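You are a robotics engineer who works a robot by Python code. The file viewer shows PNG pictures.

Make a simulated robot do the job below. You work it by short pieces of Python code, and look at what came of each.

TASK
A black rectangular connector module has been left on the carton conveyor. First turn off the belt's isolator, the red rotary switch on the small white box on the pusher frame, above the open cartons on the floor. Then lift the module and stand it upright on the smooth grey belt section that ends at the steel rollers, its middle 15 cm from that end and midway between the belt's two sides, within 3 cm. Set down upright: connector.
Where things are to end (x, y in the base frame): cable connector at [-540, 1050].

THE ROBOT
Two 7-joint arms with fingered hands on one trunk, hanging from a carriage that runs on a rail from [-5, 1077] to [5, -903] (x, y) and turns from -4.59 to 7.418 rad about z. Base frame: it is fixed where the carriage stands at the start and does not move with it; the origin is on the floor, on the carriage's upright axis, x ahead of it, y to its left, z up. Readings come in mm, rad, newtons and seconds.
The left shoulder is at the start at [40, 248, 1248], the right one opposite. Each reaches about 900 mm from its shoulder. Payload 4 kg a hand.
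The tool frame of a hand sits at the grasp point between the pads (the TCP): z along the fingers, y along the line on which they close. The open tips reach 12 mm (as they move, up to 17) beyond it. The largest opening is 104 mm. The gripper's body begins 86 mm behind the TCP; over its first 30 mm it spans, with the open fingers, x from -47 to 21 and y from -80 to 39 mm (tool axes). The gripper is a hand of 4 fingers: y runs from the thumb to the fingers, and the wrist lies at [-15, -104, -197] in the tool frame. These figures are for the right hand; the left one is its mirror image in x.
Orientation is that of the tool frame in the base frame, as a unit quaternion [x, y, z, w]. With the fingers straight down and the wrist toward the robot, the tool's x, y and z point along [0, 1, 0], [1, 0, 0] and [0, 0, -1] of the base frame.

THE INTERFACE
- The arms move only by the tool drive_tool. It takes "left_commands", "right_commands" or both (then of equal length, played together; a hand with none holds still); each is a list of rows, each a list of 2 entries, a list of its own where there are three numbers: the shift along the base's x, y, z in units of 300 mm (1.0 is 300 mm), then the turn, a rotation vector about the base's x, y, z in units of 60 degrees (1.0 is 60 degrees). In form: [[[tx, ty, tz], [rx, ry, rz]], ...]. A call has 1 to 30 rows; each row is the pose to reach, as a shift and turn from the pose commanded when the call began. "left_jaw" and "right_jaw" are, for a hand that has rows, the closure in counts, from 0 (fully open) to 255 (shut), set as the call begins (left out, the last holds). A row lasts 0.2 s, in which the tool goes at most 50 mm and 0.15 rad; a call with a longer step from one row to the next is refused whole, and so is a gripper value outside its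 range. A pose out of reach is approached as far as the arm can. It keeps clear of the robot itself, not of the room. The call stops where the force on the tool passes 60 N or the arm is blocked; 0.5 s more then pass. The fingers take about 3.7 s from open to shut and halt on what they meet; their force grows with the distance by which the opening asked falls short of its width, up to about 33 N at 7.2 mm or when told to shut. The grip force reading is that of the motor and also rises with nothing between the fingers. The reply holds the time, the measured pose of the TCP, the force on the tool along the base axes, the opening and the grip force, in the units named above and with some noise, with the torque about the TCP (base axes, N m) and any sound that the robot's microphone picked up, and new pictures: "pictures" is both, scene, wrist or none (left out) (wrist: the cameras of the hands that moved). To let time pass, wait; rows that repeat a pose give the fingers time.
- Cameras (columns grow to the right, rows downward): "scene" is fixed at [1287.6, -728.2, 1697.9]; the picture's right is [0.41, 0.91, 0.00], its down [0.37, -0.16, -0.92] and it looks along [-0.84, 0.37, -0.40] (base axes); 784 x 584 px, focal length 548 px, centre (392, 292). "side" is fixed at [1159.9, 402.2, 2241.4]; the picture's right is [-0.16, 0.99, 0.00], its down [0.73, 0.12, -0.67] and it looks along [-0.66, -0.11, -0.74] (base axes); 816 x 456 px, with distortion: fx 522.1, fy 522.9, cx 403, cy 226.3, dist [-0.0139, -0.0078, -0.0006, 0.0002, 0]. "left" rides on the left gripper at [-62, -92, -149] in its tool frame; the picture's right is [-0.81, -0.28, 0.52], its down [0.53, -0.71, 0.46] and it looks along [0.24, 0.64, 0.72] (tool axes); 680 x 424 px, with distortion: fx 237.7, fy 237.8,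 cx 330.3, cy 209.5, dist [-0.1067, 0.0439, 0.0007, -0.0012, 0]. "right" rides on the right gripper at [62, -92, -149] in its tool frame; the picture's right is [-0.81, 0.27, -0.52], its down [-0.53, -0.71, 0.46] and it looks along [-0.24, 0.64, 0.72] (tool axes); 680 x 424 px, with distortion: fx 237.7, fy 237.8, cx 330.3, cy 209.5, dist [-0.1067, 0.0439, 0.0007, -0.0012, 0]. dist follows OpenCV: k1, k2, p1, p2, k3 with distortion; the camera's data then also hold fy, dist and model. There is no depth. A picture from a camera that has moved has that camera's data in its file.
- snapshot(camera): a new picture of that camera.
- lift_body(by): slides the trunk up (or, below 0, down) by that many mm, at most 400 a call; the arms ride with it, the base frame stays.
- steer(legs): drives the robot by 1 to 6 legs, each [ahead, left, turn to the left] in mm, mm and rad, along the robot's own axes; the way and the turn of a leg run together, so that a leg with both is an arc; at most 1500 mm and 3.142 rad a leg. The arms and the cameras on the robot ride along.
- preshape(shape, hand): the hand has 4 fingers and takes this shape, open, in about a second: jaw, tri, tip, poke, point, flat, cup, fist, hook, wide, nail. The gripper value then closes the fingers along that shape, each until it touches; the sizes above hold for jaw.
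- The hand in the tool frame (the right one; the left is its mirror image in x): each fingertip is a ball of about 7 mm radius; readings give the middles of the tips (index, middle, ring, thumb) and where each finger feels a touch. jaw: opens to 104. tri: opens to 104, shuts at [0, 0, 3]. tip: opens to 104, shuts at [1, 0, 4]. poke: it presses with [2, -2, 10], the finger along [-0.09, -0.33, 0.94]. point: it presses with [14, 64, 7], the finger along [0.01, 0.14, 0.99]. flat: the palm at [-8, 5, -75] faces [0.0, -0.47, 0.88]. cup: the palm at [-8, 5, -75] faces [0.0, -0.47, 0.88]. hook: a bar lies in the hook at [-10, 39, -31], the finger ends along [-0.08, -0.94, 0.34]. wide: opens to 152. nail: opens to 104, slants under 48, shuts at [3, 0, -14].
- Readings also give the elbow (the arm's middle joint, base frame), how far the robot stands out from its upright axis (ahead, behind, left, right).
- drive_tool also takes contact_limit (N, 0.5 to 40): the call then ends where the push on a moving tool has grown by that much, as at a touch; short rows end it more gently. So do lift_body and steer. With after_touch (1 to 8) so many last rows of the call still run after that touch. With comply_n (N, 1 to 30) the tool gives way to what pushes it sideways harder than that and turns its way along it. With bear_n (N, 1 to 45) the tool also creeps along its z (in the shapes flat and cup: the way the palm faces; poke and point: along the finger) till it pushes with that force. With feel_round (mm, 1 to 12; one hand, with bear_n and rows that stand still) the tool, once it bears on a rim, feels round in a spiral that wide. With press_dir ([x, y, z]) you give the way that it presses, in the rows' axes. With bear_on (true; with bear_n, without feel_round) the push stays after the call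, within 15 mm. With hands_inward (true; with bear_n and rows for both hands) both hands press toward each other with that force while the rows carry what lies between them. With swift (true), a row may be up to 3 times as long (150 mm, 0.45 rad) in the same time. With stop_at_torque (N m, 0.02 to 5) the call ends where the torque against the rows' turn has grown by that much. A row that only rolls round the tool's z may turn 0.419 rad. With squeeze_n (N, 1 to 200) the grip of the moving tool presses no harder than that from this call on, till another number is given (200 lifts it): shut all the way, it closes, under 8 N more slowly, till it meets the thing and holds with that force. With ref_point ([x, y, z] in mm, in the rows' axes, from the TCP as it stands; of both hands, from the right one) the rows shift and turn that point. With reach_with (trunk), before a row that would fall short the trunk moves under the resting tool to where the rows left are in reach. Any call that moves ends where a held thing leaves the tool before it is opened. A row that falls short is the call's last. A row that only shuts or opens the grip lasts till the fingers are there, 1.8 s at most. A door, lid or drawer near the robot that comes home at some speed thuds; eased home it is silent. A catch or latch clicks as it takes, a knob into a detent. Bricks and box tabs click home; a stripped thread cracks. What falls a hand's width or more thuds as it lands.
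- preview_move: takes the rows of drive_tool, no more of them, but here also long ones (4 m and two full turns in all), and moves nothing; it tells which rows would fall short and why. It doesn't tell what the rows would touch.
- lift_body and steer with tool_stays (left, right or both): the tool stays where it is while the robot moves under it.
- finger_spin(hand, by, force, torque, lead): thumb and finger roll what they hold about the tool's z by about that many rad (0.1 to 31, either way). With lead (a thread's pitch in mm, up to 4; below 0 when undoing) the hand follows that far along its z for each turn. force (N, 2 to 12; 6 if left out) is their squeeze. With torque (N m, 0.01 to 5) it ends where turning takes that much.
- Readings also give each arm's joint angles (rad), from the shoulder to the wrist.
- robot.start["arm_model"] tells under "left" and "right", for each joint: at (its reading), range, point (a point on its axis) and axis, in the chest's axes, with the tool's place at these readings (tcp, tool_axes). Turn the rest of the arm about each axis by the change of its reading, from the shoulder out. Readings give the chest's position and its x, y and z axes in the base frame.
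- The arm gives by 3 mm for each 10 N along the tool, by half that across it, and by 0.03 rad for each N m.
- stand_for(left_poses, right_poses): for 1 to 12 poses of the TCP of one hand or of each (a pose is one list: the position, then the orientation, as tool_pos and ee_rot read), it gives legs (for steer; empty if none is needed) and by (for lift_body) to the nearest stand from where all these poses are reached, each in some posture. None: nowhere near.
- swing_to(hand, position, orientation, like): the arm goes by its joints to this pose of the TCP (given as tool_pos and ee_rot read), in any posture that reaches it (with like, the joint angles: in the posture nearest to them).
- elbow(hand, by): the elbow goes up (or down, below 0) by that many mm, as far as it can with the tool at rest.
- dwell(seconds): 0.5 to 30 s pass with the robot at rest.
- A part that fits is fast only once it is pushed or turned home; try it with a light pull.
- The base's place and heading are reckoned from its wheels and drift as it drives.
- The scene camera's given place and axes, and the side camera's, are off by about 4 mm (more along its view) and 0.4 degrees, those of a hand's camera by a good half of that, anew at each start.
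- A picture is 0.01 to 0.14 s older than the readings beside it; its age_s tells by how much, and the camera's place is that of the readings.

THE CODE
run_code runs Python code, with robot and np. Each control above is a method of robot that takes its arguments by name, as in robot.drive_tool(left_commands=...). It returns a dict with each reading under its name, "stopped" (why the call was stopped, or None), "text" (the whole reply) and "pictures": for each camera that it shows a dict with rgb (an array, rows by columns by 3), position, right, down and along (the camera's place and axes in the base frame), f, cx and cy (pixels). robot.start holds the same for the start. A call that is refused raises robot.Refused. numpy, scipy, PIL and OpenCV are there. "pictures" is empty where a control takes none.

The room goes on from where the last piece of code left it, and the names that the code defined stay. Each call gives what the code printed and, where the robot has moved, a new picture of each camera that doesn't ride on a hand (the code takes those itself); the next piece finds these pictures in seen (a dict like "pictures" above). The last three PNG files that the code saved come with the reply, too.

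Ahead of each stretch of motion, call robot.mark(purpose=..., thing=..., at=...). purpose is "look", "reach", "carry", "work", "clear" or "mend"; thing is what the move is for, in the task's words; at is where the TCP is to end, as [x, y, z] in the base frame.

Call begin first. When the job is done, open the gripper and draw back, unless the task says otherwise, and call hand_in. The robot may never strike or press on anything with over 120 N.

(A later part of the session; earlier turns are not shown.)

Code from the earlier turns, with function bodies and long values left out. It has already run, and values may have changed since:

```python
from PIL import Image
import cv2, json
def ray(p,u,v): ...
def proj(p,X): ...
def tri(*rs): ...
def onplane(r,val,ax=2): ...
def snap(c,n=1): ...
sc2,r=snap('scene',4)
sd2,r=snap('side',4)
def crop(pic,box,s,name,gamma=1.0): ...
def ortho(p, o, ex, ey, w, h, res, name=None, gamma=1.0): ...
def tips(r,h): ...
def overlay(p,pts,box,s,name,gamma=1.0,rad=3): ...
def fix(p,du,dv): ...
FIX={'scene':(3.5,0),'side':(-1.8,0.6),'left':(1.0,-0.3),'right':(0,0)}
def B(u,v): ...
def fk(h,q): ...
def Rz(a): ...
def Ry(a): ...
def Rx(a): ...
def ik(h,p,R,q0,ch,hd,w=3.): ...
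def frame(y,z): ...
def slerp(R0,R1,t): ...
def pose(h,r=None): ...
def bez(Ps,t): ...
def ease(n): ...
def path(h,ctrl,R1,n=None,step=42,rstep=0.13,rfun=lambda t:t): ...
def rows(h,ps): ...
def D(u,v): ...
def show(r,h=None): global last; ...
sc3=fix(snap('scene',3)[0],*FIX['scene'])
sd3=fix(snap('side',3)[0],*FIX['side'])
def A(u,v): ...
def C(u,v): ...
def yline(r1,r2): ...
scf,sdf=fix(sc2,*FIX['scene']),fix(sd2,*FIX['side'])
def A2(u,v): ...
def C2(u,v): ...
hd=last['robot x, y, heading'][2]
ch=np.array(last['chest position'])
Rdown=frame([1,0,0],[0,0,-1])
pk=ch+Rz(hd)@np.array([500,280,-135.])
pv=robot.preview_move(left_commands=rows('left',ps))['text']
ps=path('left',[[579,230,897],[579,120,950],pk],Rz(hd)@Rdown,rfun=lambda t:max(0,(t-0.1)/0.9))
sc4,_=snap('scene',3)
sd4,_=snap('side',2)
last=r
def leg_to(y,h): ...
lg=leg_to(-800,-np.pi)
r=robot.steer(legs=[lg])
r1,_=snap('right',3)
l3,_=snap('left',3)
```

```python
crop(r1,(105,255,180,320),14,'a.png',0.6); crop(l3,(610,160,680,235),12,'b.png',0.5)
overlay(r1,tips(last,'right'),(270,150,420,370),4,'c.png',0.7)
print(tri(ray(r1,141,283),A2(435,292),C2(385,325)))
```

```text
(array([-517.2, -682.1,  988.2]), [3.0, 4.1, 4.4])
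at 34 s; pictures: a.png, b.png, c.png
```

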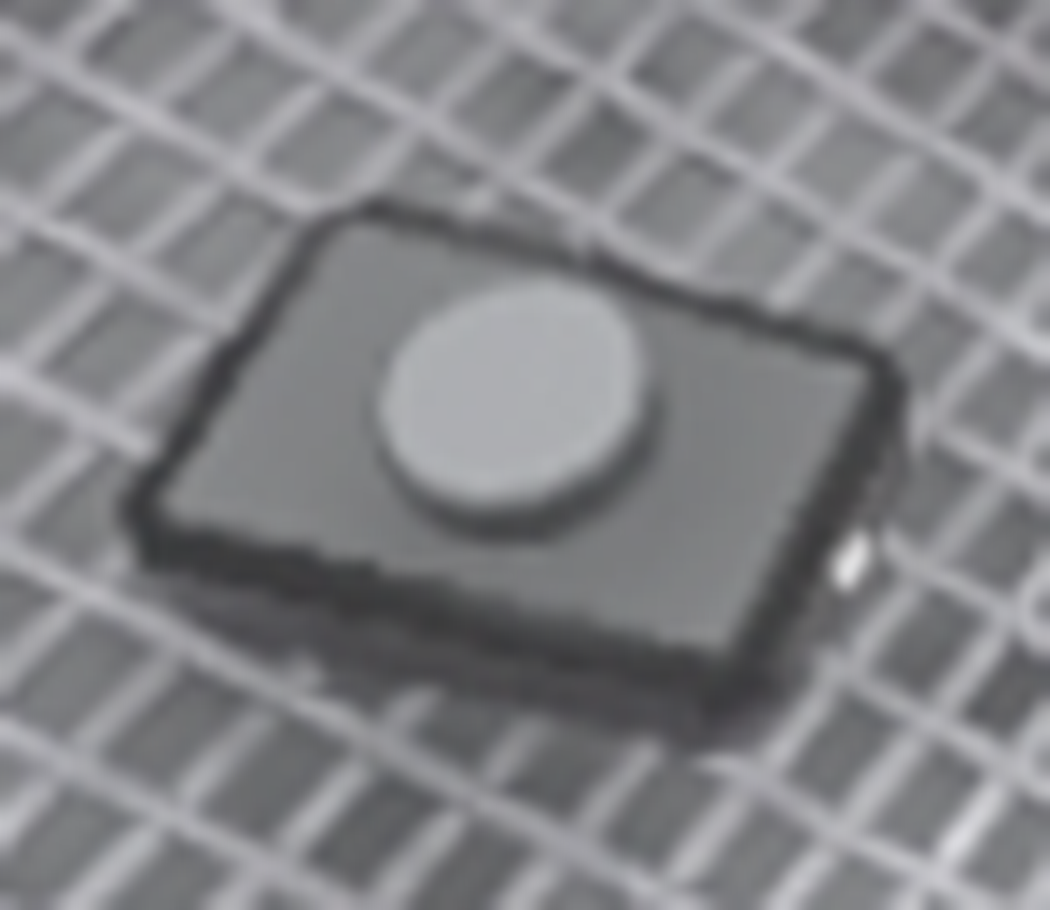

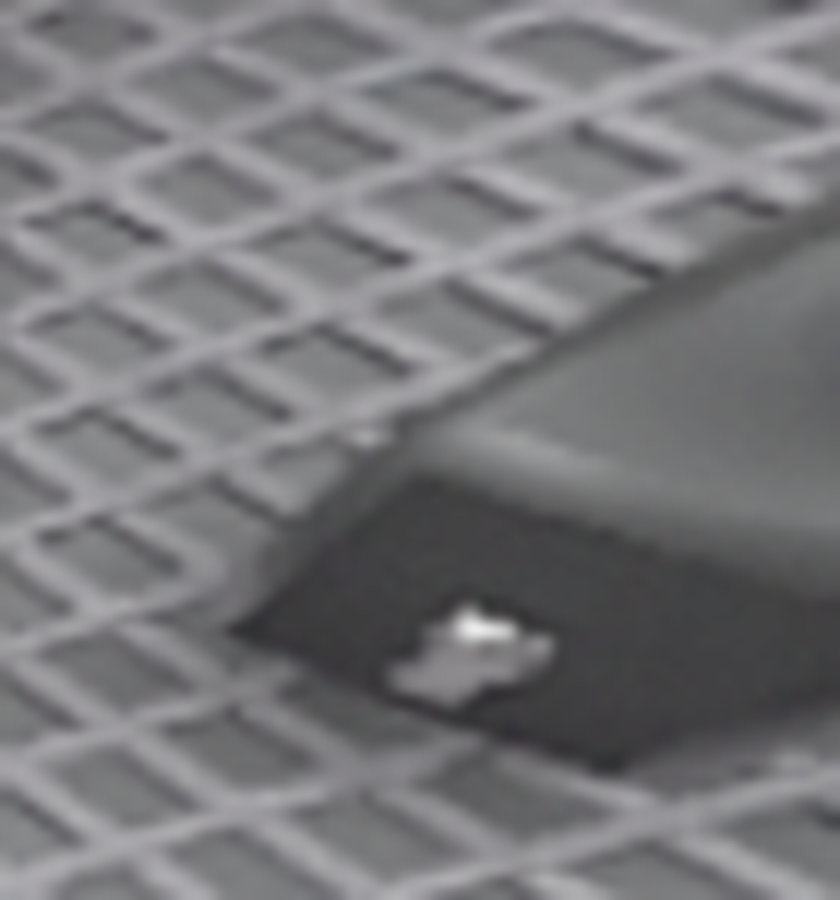

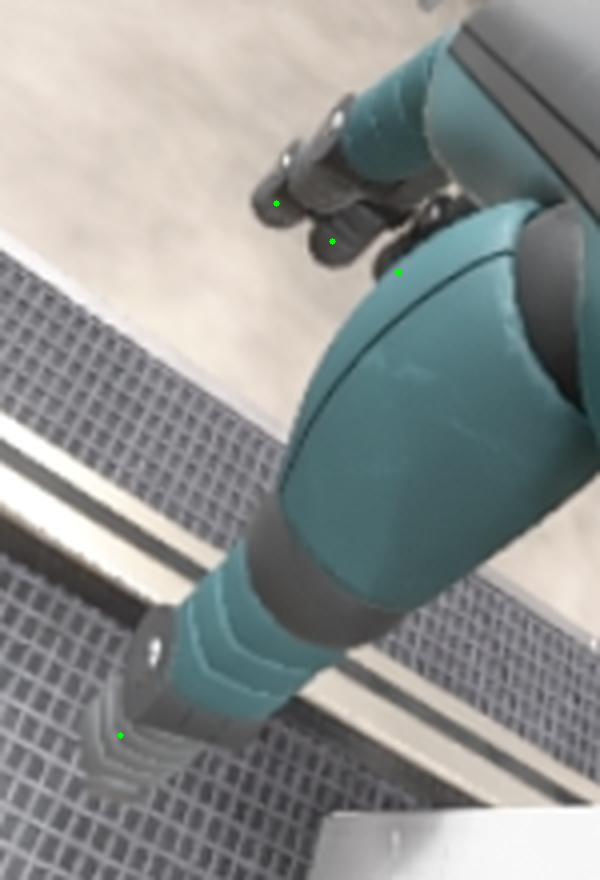

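```python
def E(u,v): return ray(r1,105+u/14-.5,255+v/14-.5)
l3f=fix(l3,*FIX['left'])
def F(u,v): return ray(l3f,610+u/12-.5,160+v/12-.5)
print('top far -y corner',tri(E(335,195),F(410,435)))
print('bottom near -y corner',tri(E(205,630),F(615,772)))
for z in (945,955):
    c=np.array([onplane(E(*uv),z) for uv in [(335,190),(910,355),(730,700),(110,535)]]); print(c,c.mean(0))
    print([np.linalg.norm(c[i]-c[i-1]).round(1) for i in range(4)], np.degrees(np.arctan2(*(c[1]-c[0]+c[2]-c[3])[[1,0]])),np.degrees(np.arctan2(*(c[3]-c[0]+c[2]-c[1])[[1,0]])))
print([onplane(F(*uv),900) for uv in [(228,632),(615,772)]])
a=ortho(r1,[-800,-1100,1000],[0,1,0],[1,0,0],800,450,1.5); b=ortho(l3f,[-800,-1100,1000],[0,1,0],[1,0,0],800,450,1.5)
Image.fromarray(np.vstack([a,b])).save('a.png')
```

```text
top far -y corner (array([-526.2, -717.7,  959.4]), [0.7, 0.7])
bottom near -y corner (array([-489.4, -706.6,  901.8]), [1.6, 1.6])
[[-529.4 -722.2  945. ]
 [-546.3 -657.9  945. ]
 [-504.1 -647.2  945. ]
 [-489.  -711.4  945. ]] [-517.2  -684.67  945.  ]
[np.float64(41.8), np.float64(66.5), np.float64(43.5), np.float64(66.0)] 103.98377482003545 14.589808653808879
[[-528.  -719.4  955. ]
 [-544.5 -656.4  955. ]
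 [-503.2 -645.9  955. ]
 [-488.4 -708.9  955. ]] [-516.02 -682.65  955.  ]
[np.float64(41.0), np.float64(65.1), np.float64(42.6), np.float64(64.7)] 103.95061561534817 14.551658805695112
[array([-523. , -714.9,  900. ]), array([-491.4, -705.7,  900. ])]
at 34 s; pictures: a.png
```

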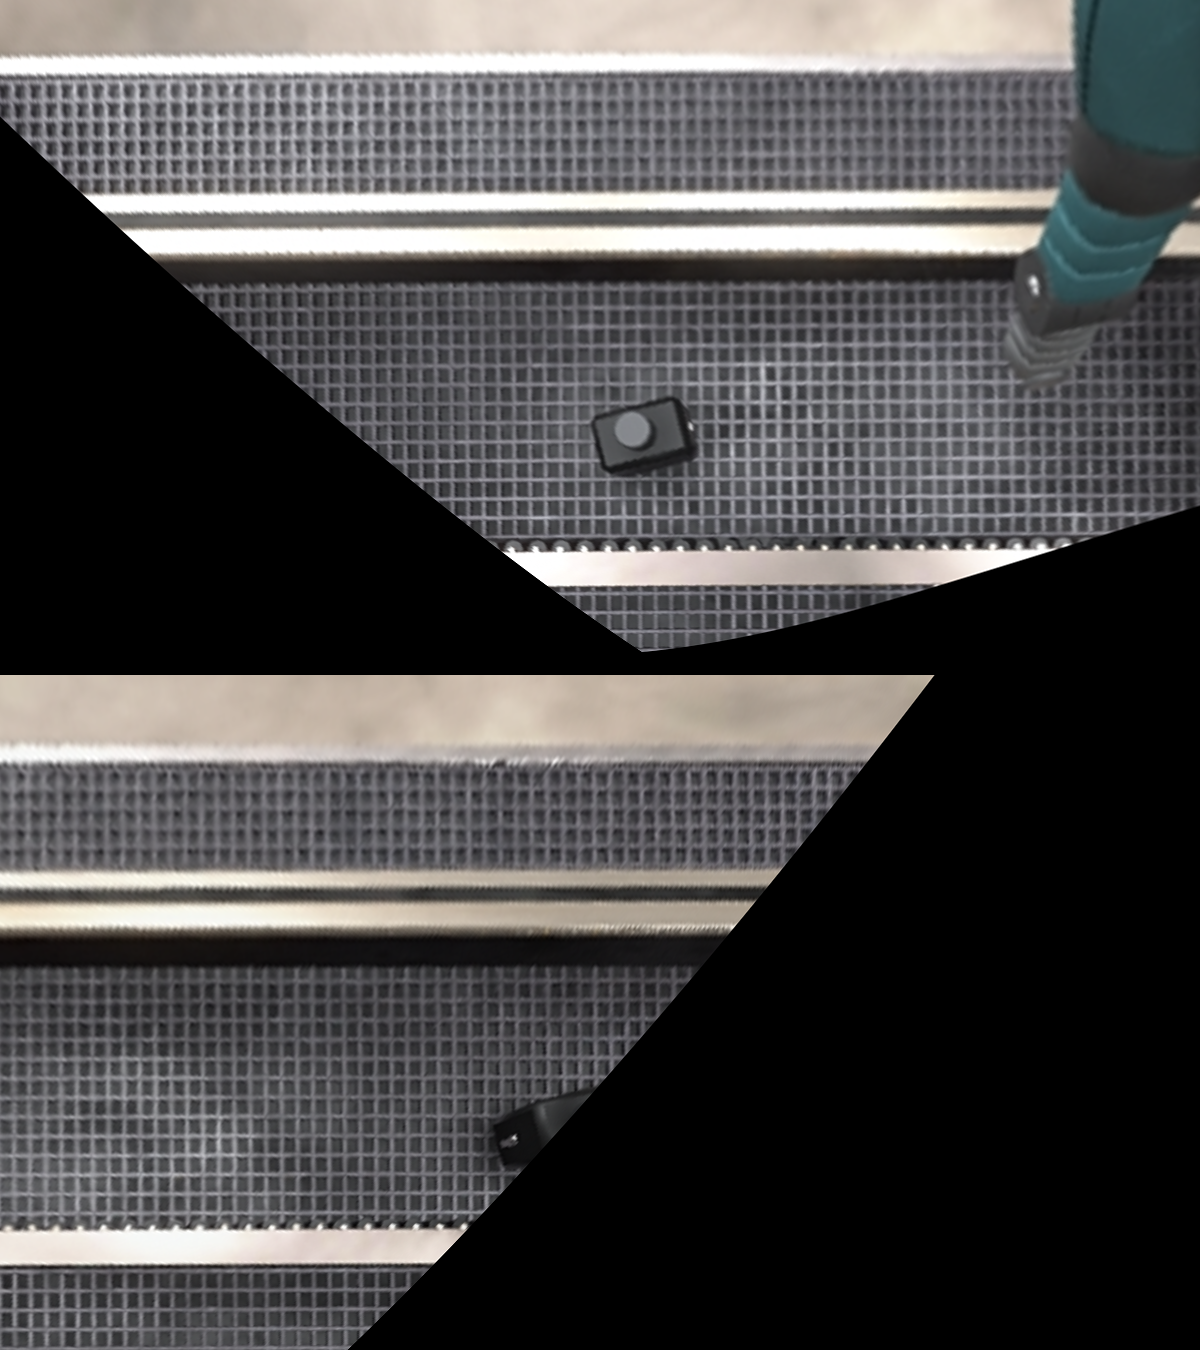

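```python
a=np.radians(14.3); Rm=frame([-np.cos(a),-np.sin(a),0],[0,0,-1])
M=np.array([-516,-682,940.]); G=M+Rm[:,0]*5
up=np.array([0,0,1.])
ps=path('right',[G+up*220,G+up*80],Rm)
pv=robot.preview_move(right_commands=rows('right',ps+[(G,Rm)]))['text']; print(len(ps),pv)
assert 'every row is in reach' in pv
robot.mark(purpose='reach',thing='black rectangular connector module',at=G.round().tolist())
r=robot.drive_tool(right_commands=rows('right',ps),right_jaw=78); show(r,'right')
r2,_=snap('right',3)
cs=np.array([[M[0],M[1],z]+Rm[:,0]*i*32+Rm[:,1]*j*21 for z in(958,901) for i in(-1,1) for j in(-1,1)]+[[M[0],M[1],988]])
overlay(r2,cs,(220,180,420,380),5,'a.png',0.7)
```

```text
12 every row is in reach
right fingertips at the last pose, as now bent (base frame): [[-570.0, -707.0, 936.0], [-575.0, -691.0, 935.0], [-579.0, -675.0, 939.0], [-458.0, -673.0, 937.0]]
clock: 39.0
right_tool_pos: [-514.5, -687.0, 1018.9]
right_ee_rot: [0.791, -0.611, 0.0, 0.0]
right_contact_force: [0.6, 0.7, -0.1]
right_ft_torque: [-0.04, 0.03, -0.03]
right_gripper_width: 71.6
right_finger_force: 0.1
right_shape: jaw
right_fingertips: [[5.9, 42.7, 4.5], [-11.3, 43.5, 4.2], [-26.7, 44.3, 1.4], [0.0, -43.7, 3.2]]
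right_joint angles: [0.377, 0.663, -0.84, 1.868, 0.295, -1.11, 0.745]
right_elbow: [-185.4, -383.3, 1222.2]
right joints allow a turn about the tool's z of: [1.745, -3.665]
trunk travel left (down, up): [-590.0, 173.0]
robot x, y, heading: [6.3, -798.2, -3.072]
stands out: [583.0, 94.0, 619.0, 511.0]
chest position: [5.0, -797.9, 1469.0]
--
at 40 s; pictures: scene, side, a.png
```

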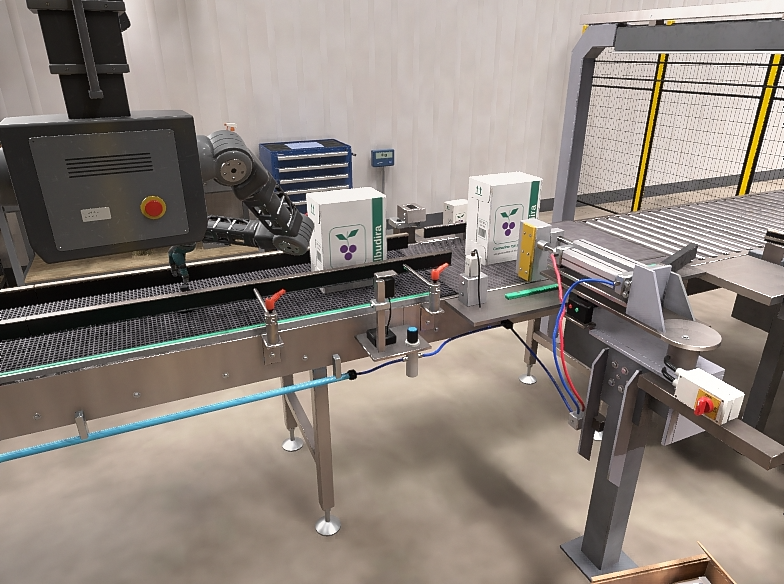

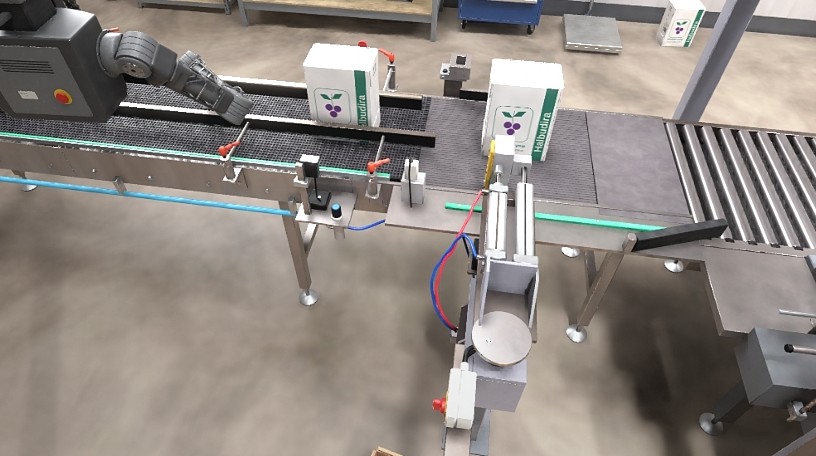

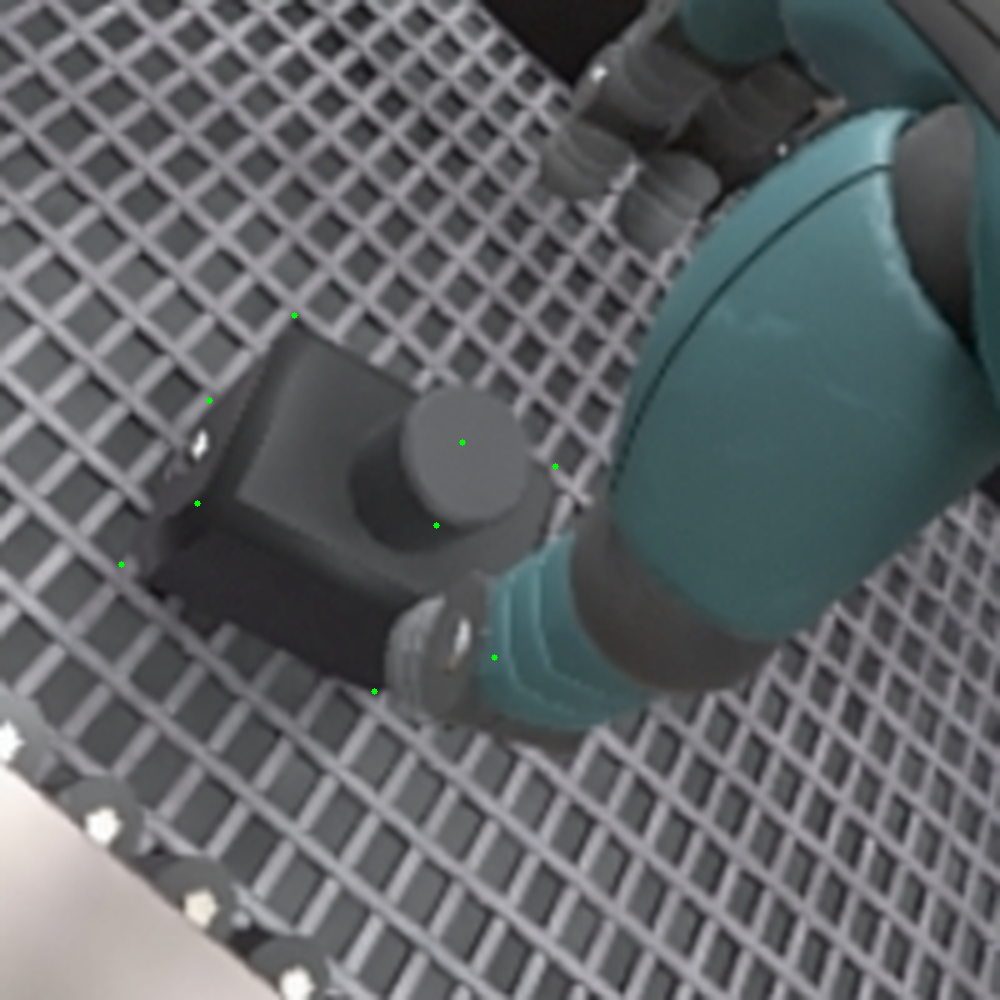

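```python
def H(u,v): return ray(r2,220+u/5-.5,180+v/5-.5)
gt=tri(H(466,456),E(510,390)); print('gland top',gt,'top corner',tri(H(238,495),E(155,510)),'bottom',tri(H(148,585),E(205,630),F(615,772)))
M=np.array([-515,-680.5,937.]); G=M+Rm[:,0]*5
ps=path('right',[G],Rm,n=7)
r=robot.drive_tool(right_commands=rows('right',ps)); show(r,'right')
if not r['stopped'] and np.linalg.norm(r['right_contact_force'])<4:
    r=robot.drive_tool(right_commands=[[[0,0,0],[0,0,0]]],right_jaw=255,squeeze_n=18); show(r,'right')
rg=r
r3,_=snap('right',3)
crop(r3,(200,150,420,370),4,'a.png',0.7)
```

```text
gland top (array([-514.4, -680.9,  989.1]), [0.8, 0.8]) top corner (array([-491.2, -704.4,  965.8]), [0.5, 0.5]) bottom (array([-489.2, -704.3,  900.5]), [3.8, 2.6, 2.7])
clock: 43.6
right_tool_pos: [-515.1, -685.6, 935.8]
right_ee_rot: [0.788, -0.615, 0.0, 0.0]
right_contact_force: [0.5, -0.2, -0.1]
right_ft_torque: [0.01, -0.02, -0.03]
right_gripper_width: 71.6
right_finger_force: 0.0
right_shape: jaw
right_fingertips: [[5.9, 42.7, 4.5], [-11.3, 43.5, 4.2], [-26.7, 44.3, 1.4], [0.0, -43.7, 3.2]]
right_joint angles: [0.318, 0.583, -0.873, 1.655, 0.188, -0.923, 0.761]
right_elbow: [-171.4, -404.7, 1204.0]
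right joints allow a turn about the tool's z of: [2.967, -3.316]
trunk travel left (down, up): [-590.0, 173.0]
robot x, y, heading: [6.3, -798.2, -3.072]
stands out: [583.0, 94.0, 619.0, 490.0]
chest position: [4.9, -798.0, 1469.0]
--
clock: 45.9
right_tool_pos: [-515.1, -685.5, 936.2]
right_ee_rot: [0.788, -0.615, 0.0, 0.0]
right_contact_force: [-1.4, 0.0, 0.5]
right_mean force: [0.21, 0.07, 0.09]
right_ft_torque: [-0.02, 0.01, 0.02]
right_gripper_width: 35.7
right_finger_force: 18.3
right_shape: jaw
right_fingertips: [[5.6, 24.2, 4.1], [-10.7, 24.7, 4.1], [-27.6, 24.0, 1.1], [1.3, -28.8, 2.6]]
right_touch: [[6.1, 19.7, 3.7], [-10.7, 19.6, 4.3], [-28.0, 19.5, 1.1], [1.1, -24.2, 3.1]]
right_joint angles: [0.318, 0.585, -0.873, 1.656, 0.188, -0.923, 0.761]
right_elbow: [-171.4, -403.8, 1205.4]
right joints allow a turn about the tool's z of: [2.967, -3.316]
trunk travel left (down, up): [-590.0, 173.0]
robot x, y, heading: [6.3, -798.2, -3.072]
stands out: [577.0, 94.0, 619.0, 490.0]
chest position: [4.9, -798.0, 1469.0]
--
at 47 s; pictures: scene, side, a.png
```

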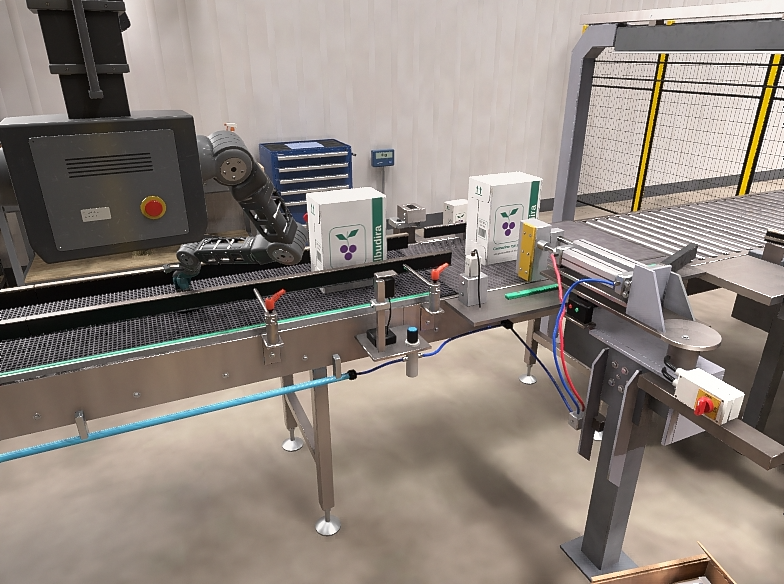

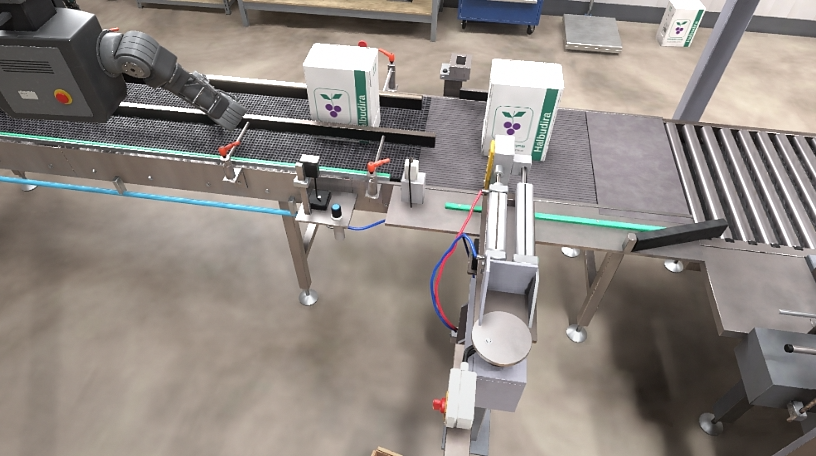

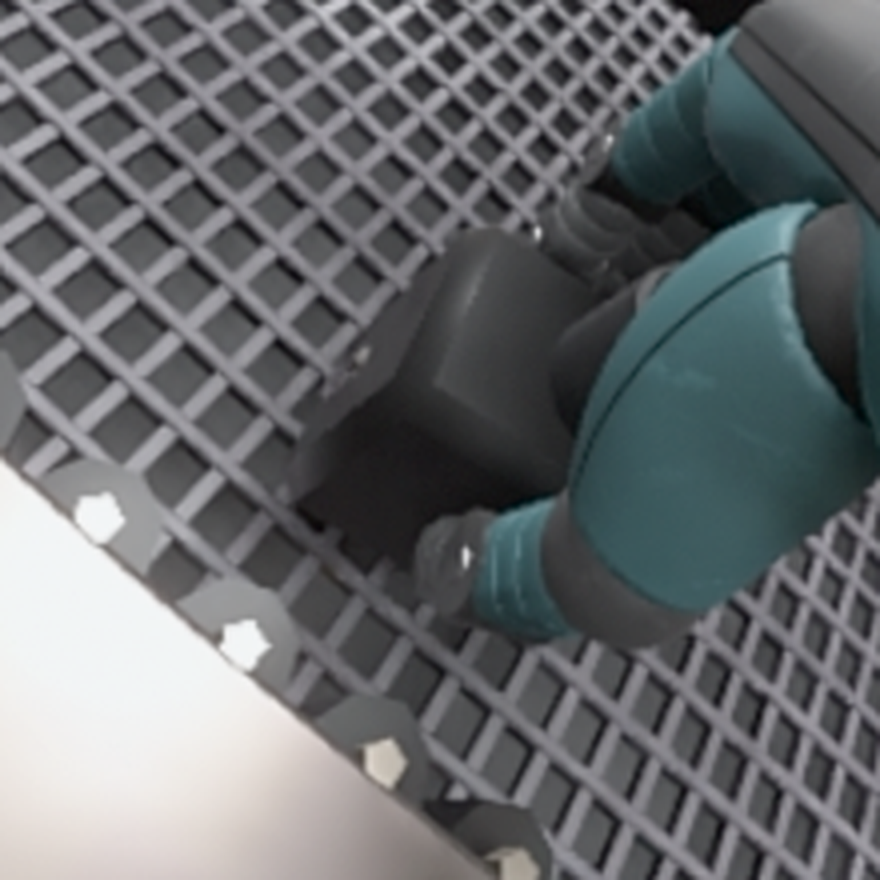

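```python
hd=last['robot x, y, heading'][2]
p0,R0=pose('right')
Rc=Rz(hd)@Rdown
ps=path('right',[p0+up*170,p0+up*330,[-535,-530,1345]],Rc,step=38,rfun=lambda t:max(0,(t-0.3)/0.7))
pv=robot.preview_move(right_commands=rows('right',ps))['text']; print(len(ps),pv)
assert 'every row is in reach' in pv
robot.mark(purpose='carry',thing='black rectangular connector module',at=[-540,1046,937])
r=robot.drive_tool(right_commands=rows('right',ps)); show(r)
r4,_=snap('right',3)
crop(r4,(200,150,420,370),4,'a.png',0.7)
```

```text
16 every row is in reach
right fingertips at the last pose, as now bent (base frame): [[-558.0, -537.0, 1342.0], [-559.0, -521.0, 1342.0], [-560.0, -504.0, 1345.0], [-505.0, -528.0, 1343.0]]
clock: 52.8
left_tool_pos: [-474.4, -1112.4, 1335.0]
left_ee_rot: [0.732, -0.681, 0.002, -0.001]
left_contact_force: [-0.6, 0.1, 0.9]
left_ft_torque: [-0.03, 0.04, 0.0]
left_gripper_width: 96.0
left_finger_force: 0.1
left_shape: jaw
left_fingertips: [[-6.1, 58.5, 3.3], [10.9, 59.2, 3.4], [28.0, 59.0, -0.2], [0.0, -60.2, 0.9]]
left_joint angles: [1.042, 1.183, -0.791, 2.187, 1.075, -1.501, 0.857]
left_elbow: [-133.0, -1348.8, 1413.6]
right_tool_pos: [-534.4, -529.5, 1345.2]
right_ee_rot: [0.731, -0.683, 0.0, 0.001]
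right_contact_force: [-0.3, -0.6, -1.4]
right_ft_torque: [0.02, 0.02, -0.01]
right_gripper_width: 34.3
right_finger_force: 18.1
right_shape: jaw
right_fingertips: [[5.6, 23.7, 3.7], [-11.1, 24.8, 4.5], [-27.2, 23.8, 1.2], [-0.6, -29.4, 3.2]]
right_touch: [[6.2, 20.4, 3.8], [-11.1, 20.2, 4.1], [-27.4, 20.2, 0.5], [-1.7, -24.2, 2.9]]
right_joint angles: [0.716, 0.937, -0.319, 2.108, 0.916, -1.714, 0.621]
right_elbow: [-222.6, -306.8, 1337.4]
right joints allow a turn about the tool's z of: [2.443, -3.491]
trunk travel left (down, up): [-590.0, 173.0]
robot x, y, heading: [6.3, -798.2, -3.072]
stands out: [580.0, 94.0, 620.0, 587.0]
chest position: [5.0, -798.1, 1468.7]
--
at 54 s; pictures: scene, side, a.png
```

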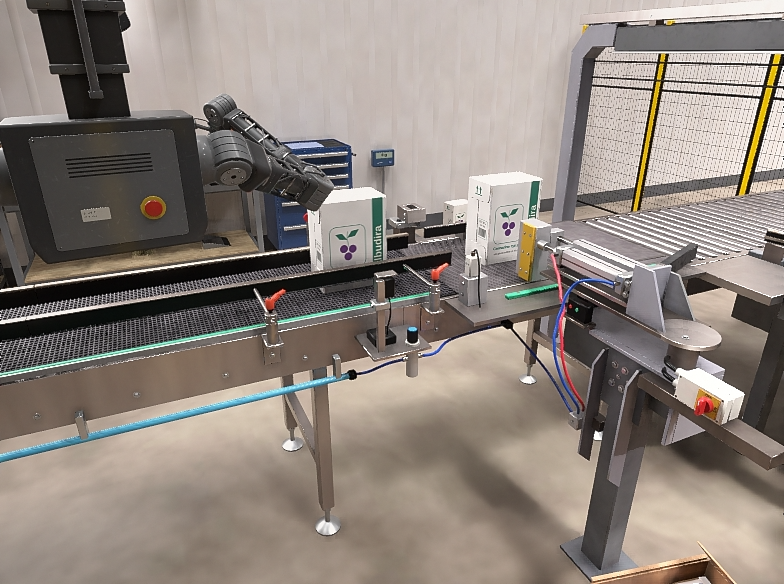

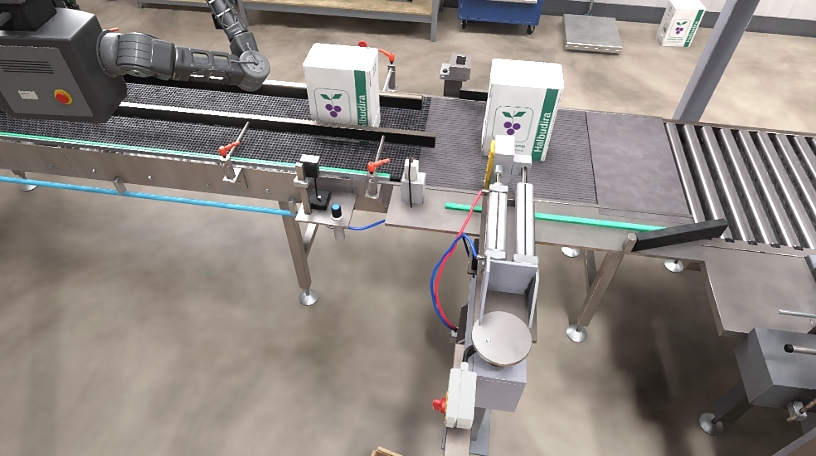

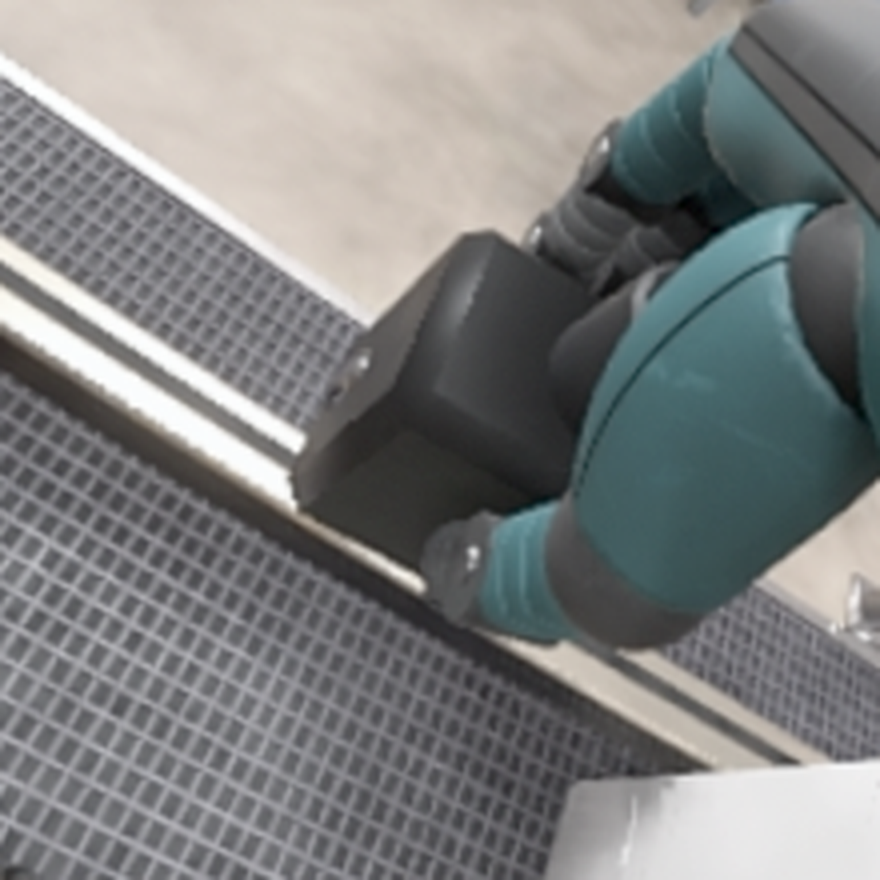

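```python
robot.mark(purpose='carry',thing='black rectangular connector module',at=[-540,1046,937])
lg=leg_to(615,last['robot x, y, heading'][2]); print(lg)
r=robot.steer(legs=[lg]); show(r)
r5,_=snap('right',3); l5,_=snap('left',3); sd5=fix(snap('side',3)[0],*FIX['side']); sc5=fix(snap('scene',3)[0],*FIX['scene'])
tg=np.array([[-540,1050,900.],[-815,885,900],[-815,1205,900],[-252,885,900],[-252,1205,900]])
overlay(r5,tg,(0,0,680,424),2,'a.png',0.8)
overlay(sc5,np.vstack([tg,tips(r,'right'),tips(r,'left')]),(380,40,784,300),4,'b.png',0.8)
overlay(sd5,np.vstack([tg,tips(r,'right'),tips(r,'left')]),(380,0,784,260),4,'c.png',0.8)
```

```text
[-91.14958646059215, -1410.2754783389023, 0.0]
clock: 61.3
left_tool_pos: [-483.0, 319.3, 1336.5]
left_ee_rot: [0.732, -0.681, 0.002, -0.001]
left_contact_force: [0.2, -1.0, 0.3]
left_ft_torque: [0.02, -0.01, -0.02]
left_gripper_width: 96.0
left_finger_force: 0.1
left_shape: jaw
left_fingertips: [[-6.1, 58.5, 3.3], [10.9, 59.2, 3.4], [28.0, 59.0, -0.2], [0.0, -60.2, 0.9]]
left_joint angles: [1.044, 1.183, -0.791, 2.187, 1.075, -1.503, 0.855]
left_elbow: [-138.9, 81.4, 1413.4]
right_tool_pos: [-541.0, 900.9, 1345.0]
right_ee_rot: [0.731, -0.683, 0.0, 0.001]
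right_contact_force: [-0.4, 0.0, -2.5]
right_ft_torque: [0.0, -0.01, 0.03]
right_gripper_width: 34.5
right_finger_force: 18.0
right_shape: jaw
right_fingertips: [[5.6, 23.7, 3.7], [-10.6, 23.8, 3.8], [-26.7, 24.2, 0.0], [0.0, -28.8, 3.4]]
right_touch: [[5.5, 19.6, 3.7], [-11.2, 20.0, 4.7], [-26.8, 18.3, 0.2], [0.3, -23.6, 3.4]]
right_joint angles: [0.716, 0.937, -0.319, 2.11, 0.915, -1.714, 0.621]
right_elbow: [-231.8, 1122.9, 1337.5]
trunk travel left (down, up): [-590.0, 173.0]
robot x, y, heading: [-1.3, 638.3, -3.07]
stands out: [579.0, 94.0, 620.0, 587.0]
chest position: [-2.2, 633.4, 1467.4]
--
at 65 s; pictures: scene, side, a.png, b.png, c.png
```

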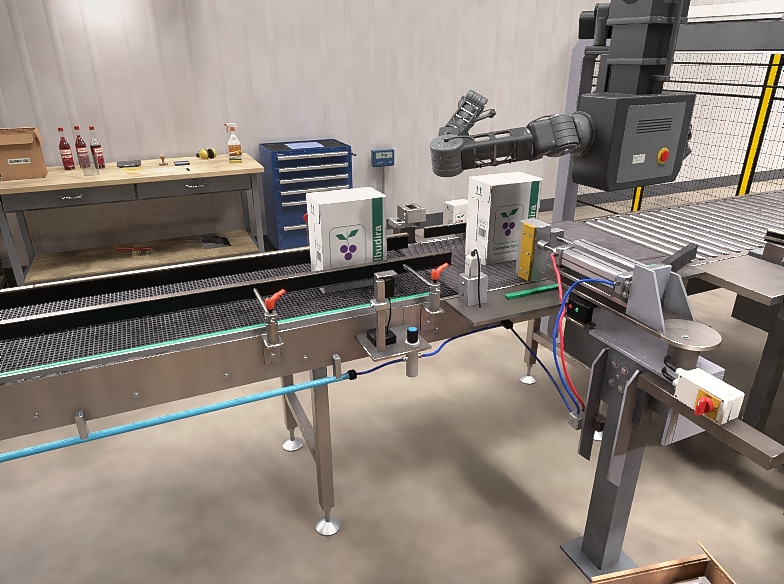

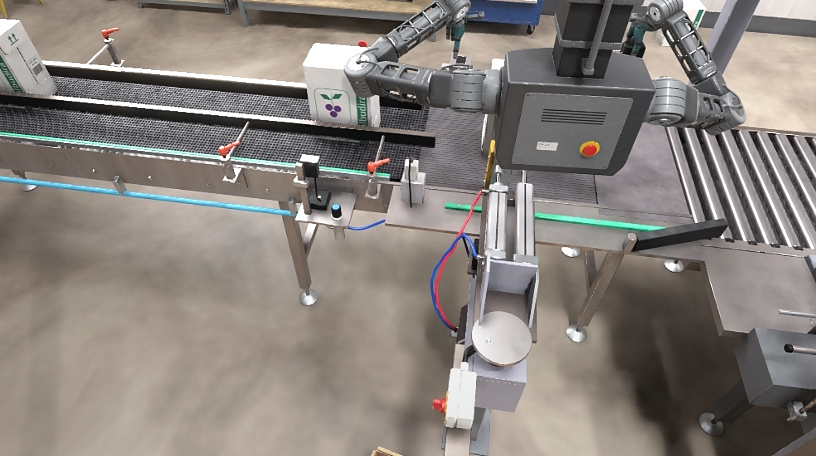

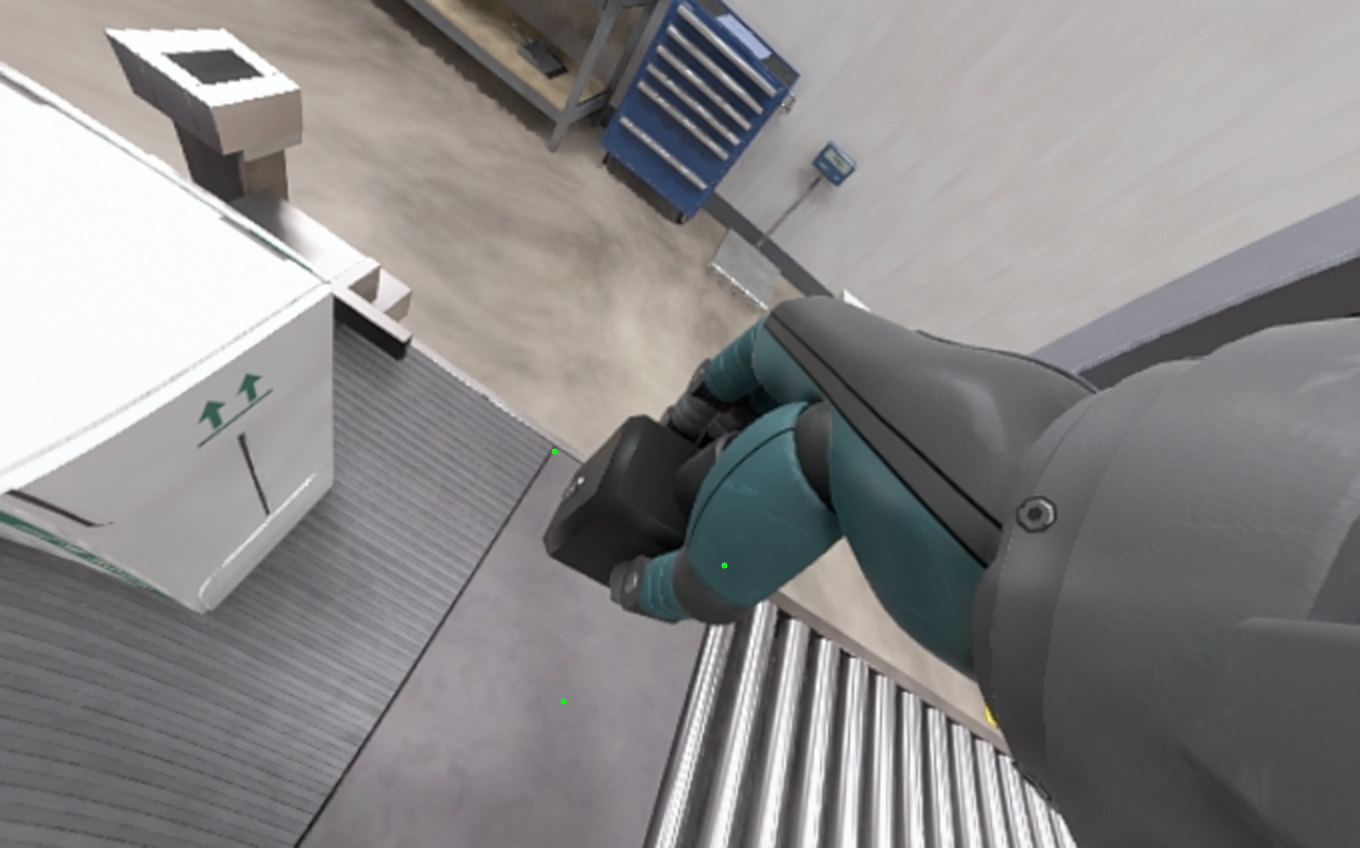

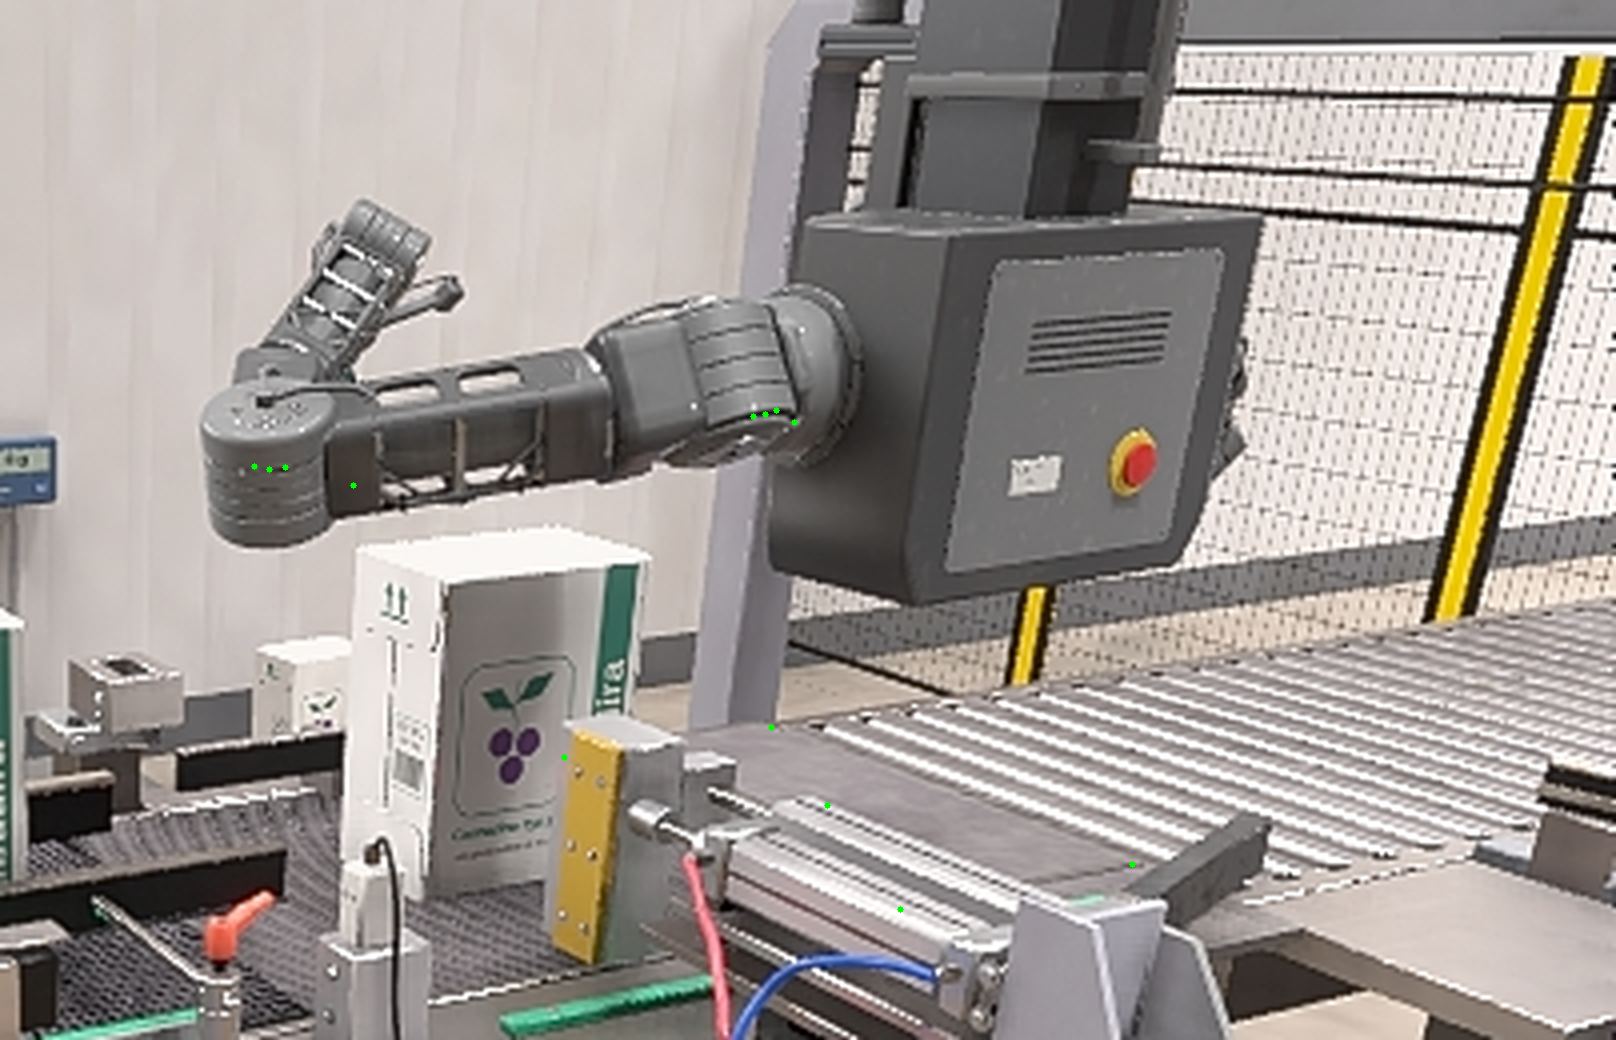

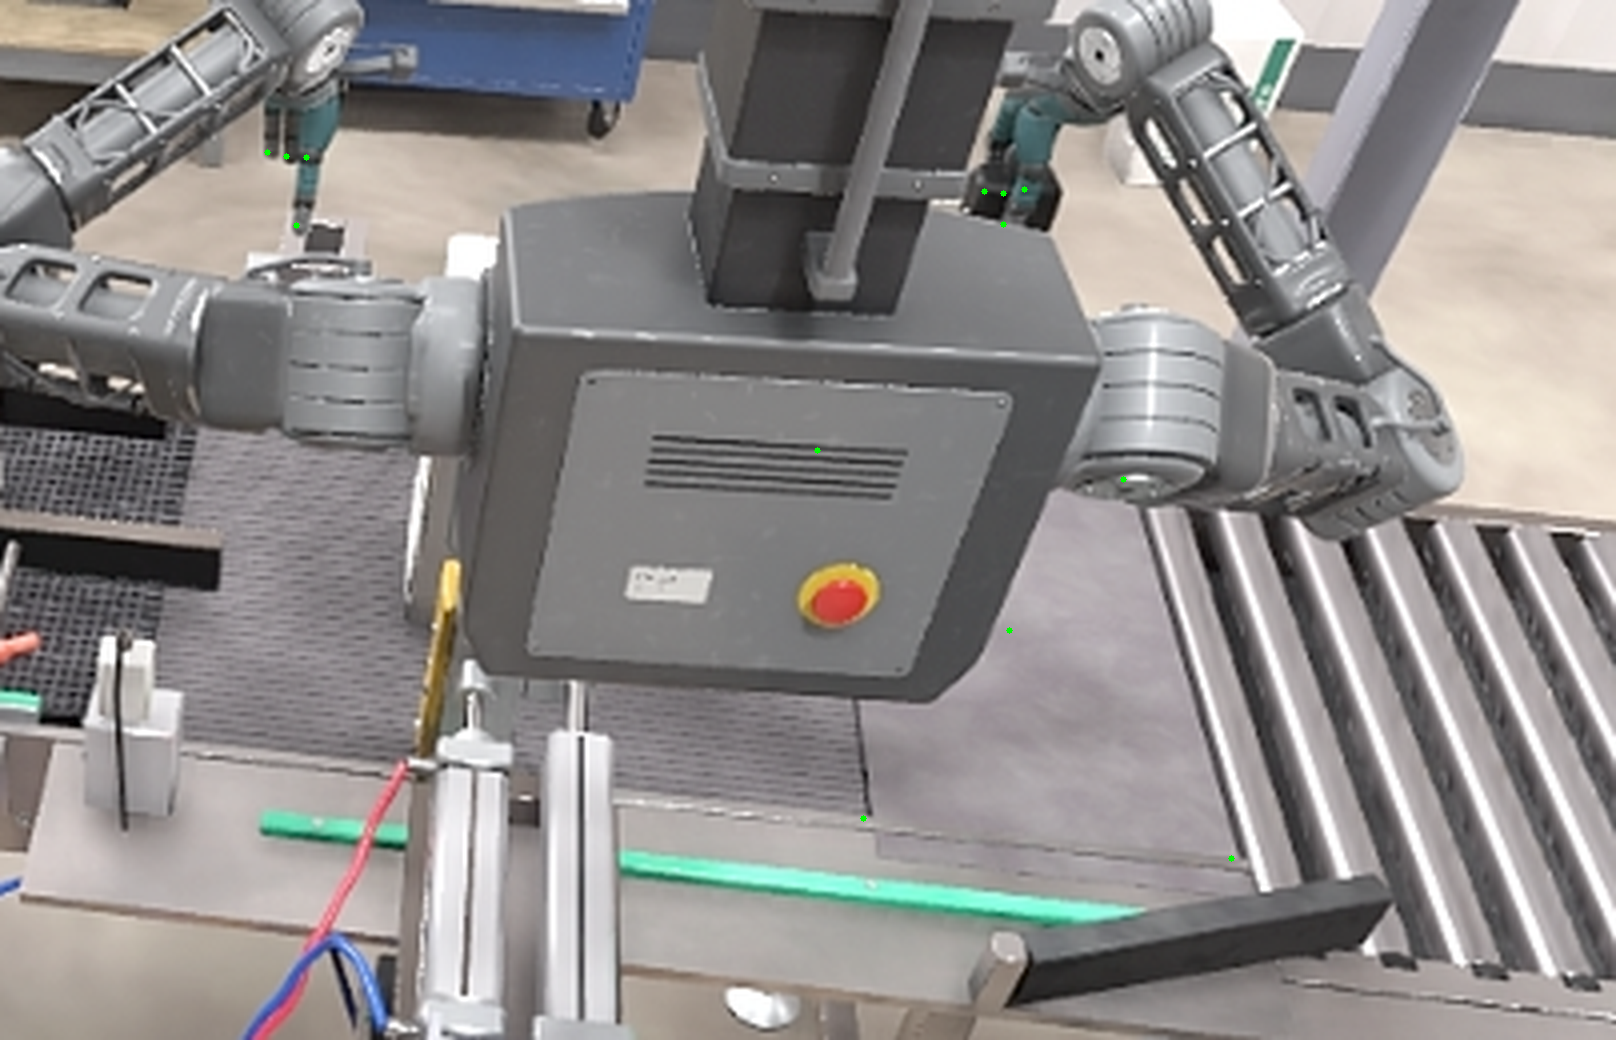

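```python
def J(u,v): return ray(r5,u/2-.5,v/2-.5)
print('seam',onplane(J(553,452),900),onplane(J(298,846),900),'end',onplane(J(707,628),900),onplane(J(645,846),900),'far side',onplane(J(580,463),900))
def Cc(u,v): return ray(sdf,380+u/4-.5,40+v/4-.5)
print([onplane(Cc(*uv),900) for uv in [(825,290),(1130,315),(1245,700),(870,655)]])
print(tri(J(553,452),Cc(825,290)))
a=ortho(r5,[-900,700,900],[0,1,0],[1,0,0],700,800,1.2); b=ortho(sdf,[-900,700,900],[0,1,0],[1,0,0],700,800,1.2)
for im in (a,b): cv2.circle(im,(int(350*1.2),int(360*1.2)),36,(0,255,0),1)
Image.fromarray(np.hstack([a,b])).save('a.png')
```

```text
seam [-812.2  883.9  900. ] [-353.9  885.9  900. ] end [-709.8 1205.9  900. ] [-449.  1207.7  900. ] far side [-822.5  925.5  900. ]
[array([-816.7,  892.8,  900. ]), array([-824.6, 1213.8,  900. ]), array([-252.5, 1217.1,  900. ]), array([-256.7,  890.9,  900. ])]
(array([-805.1,  886.4,  909.2]), [3.4, 3.4])
at 65 s; pictures: a.png
```

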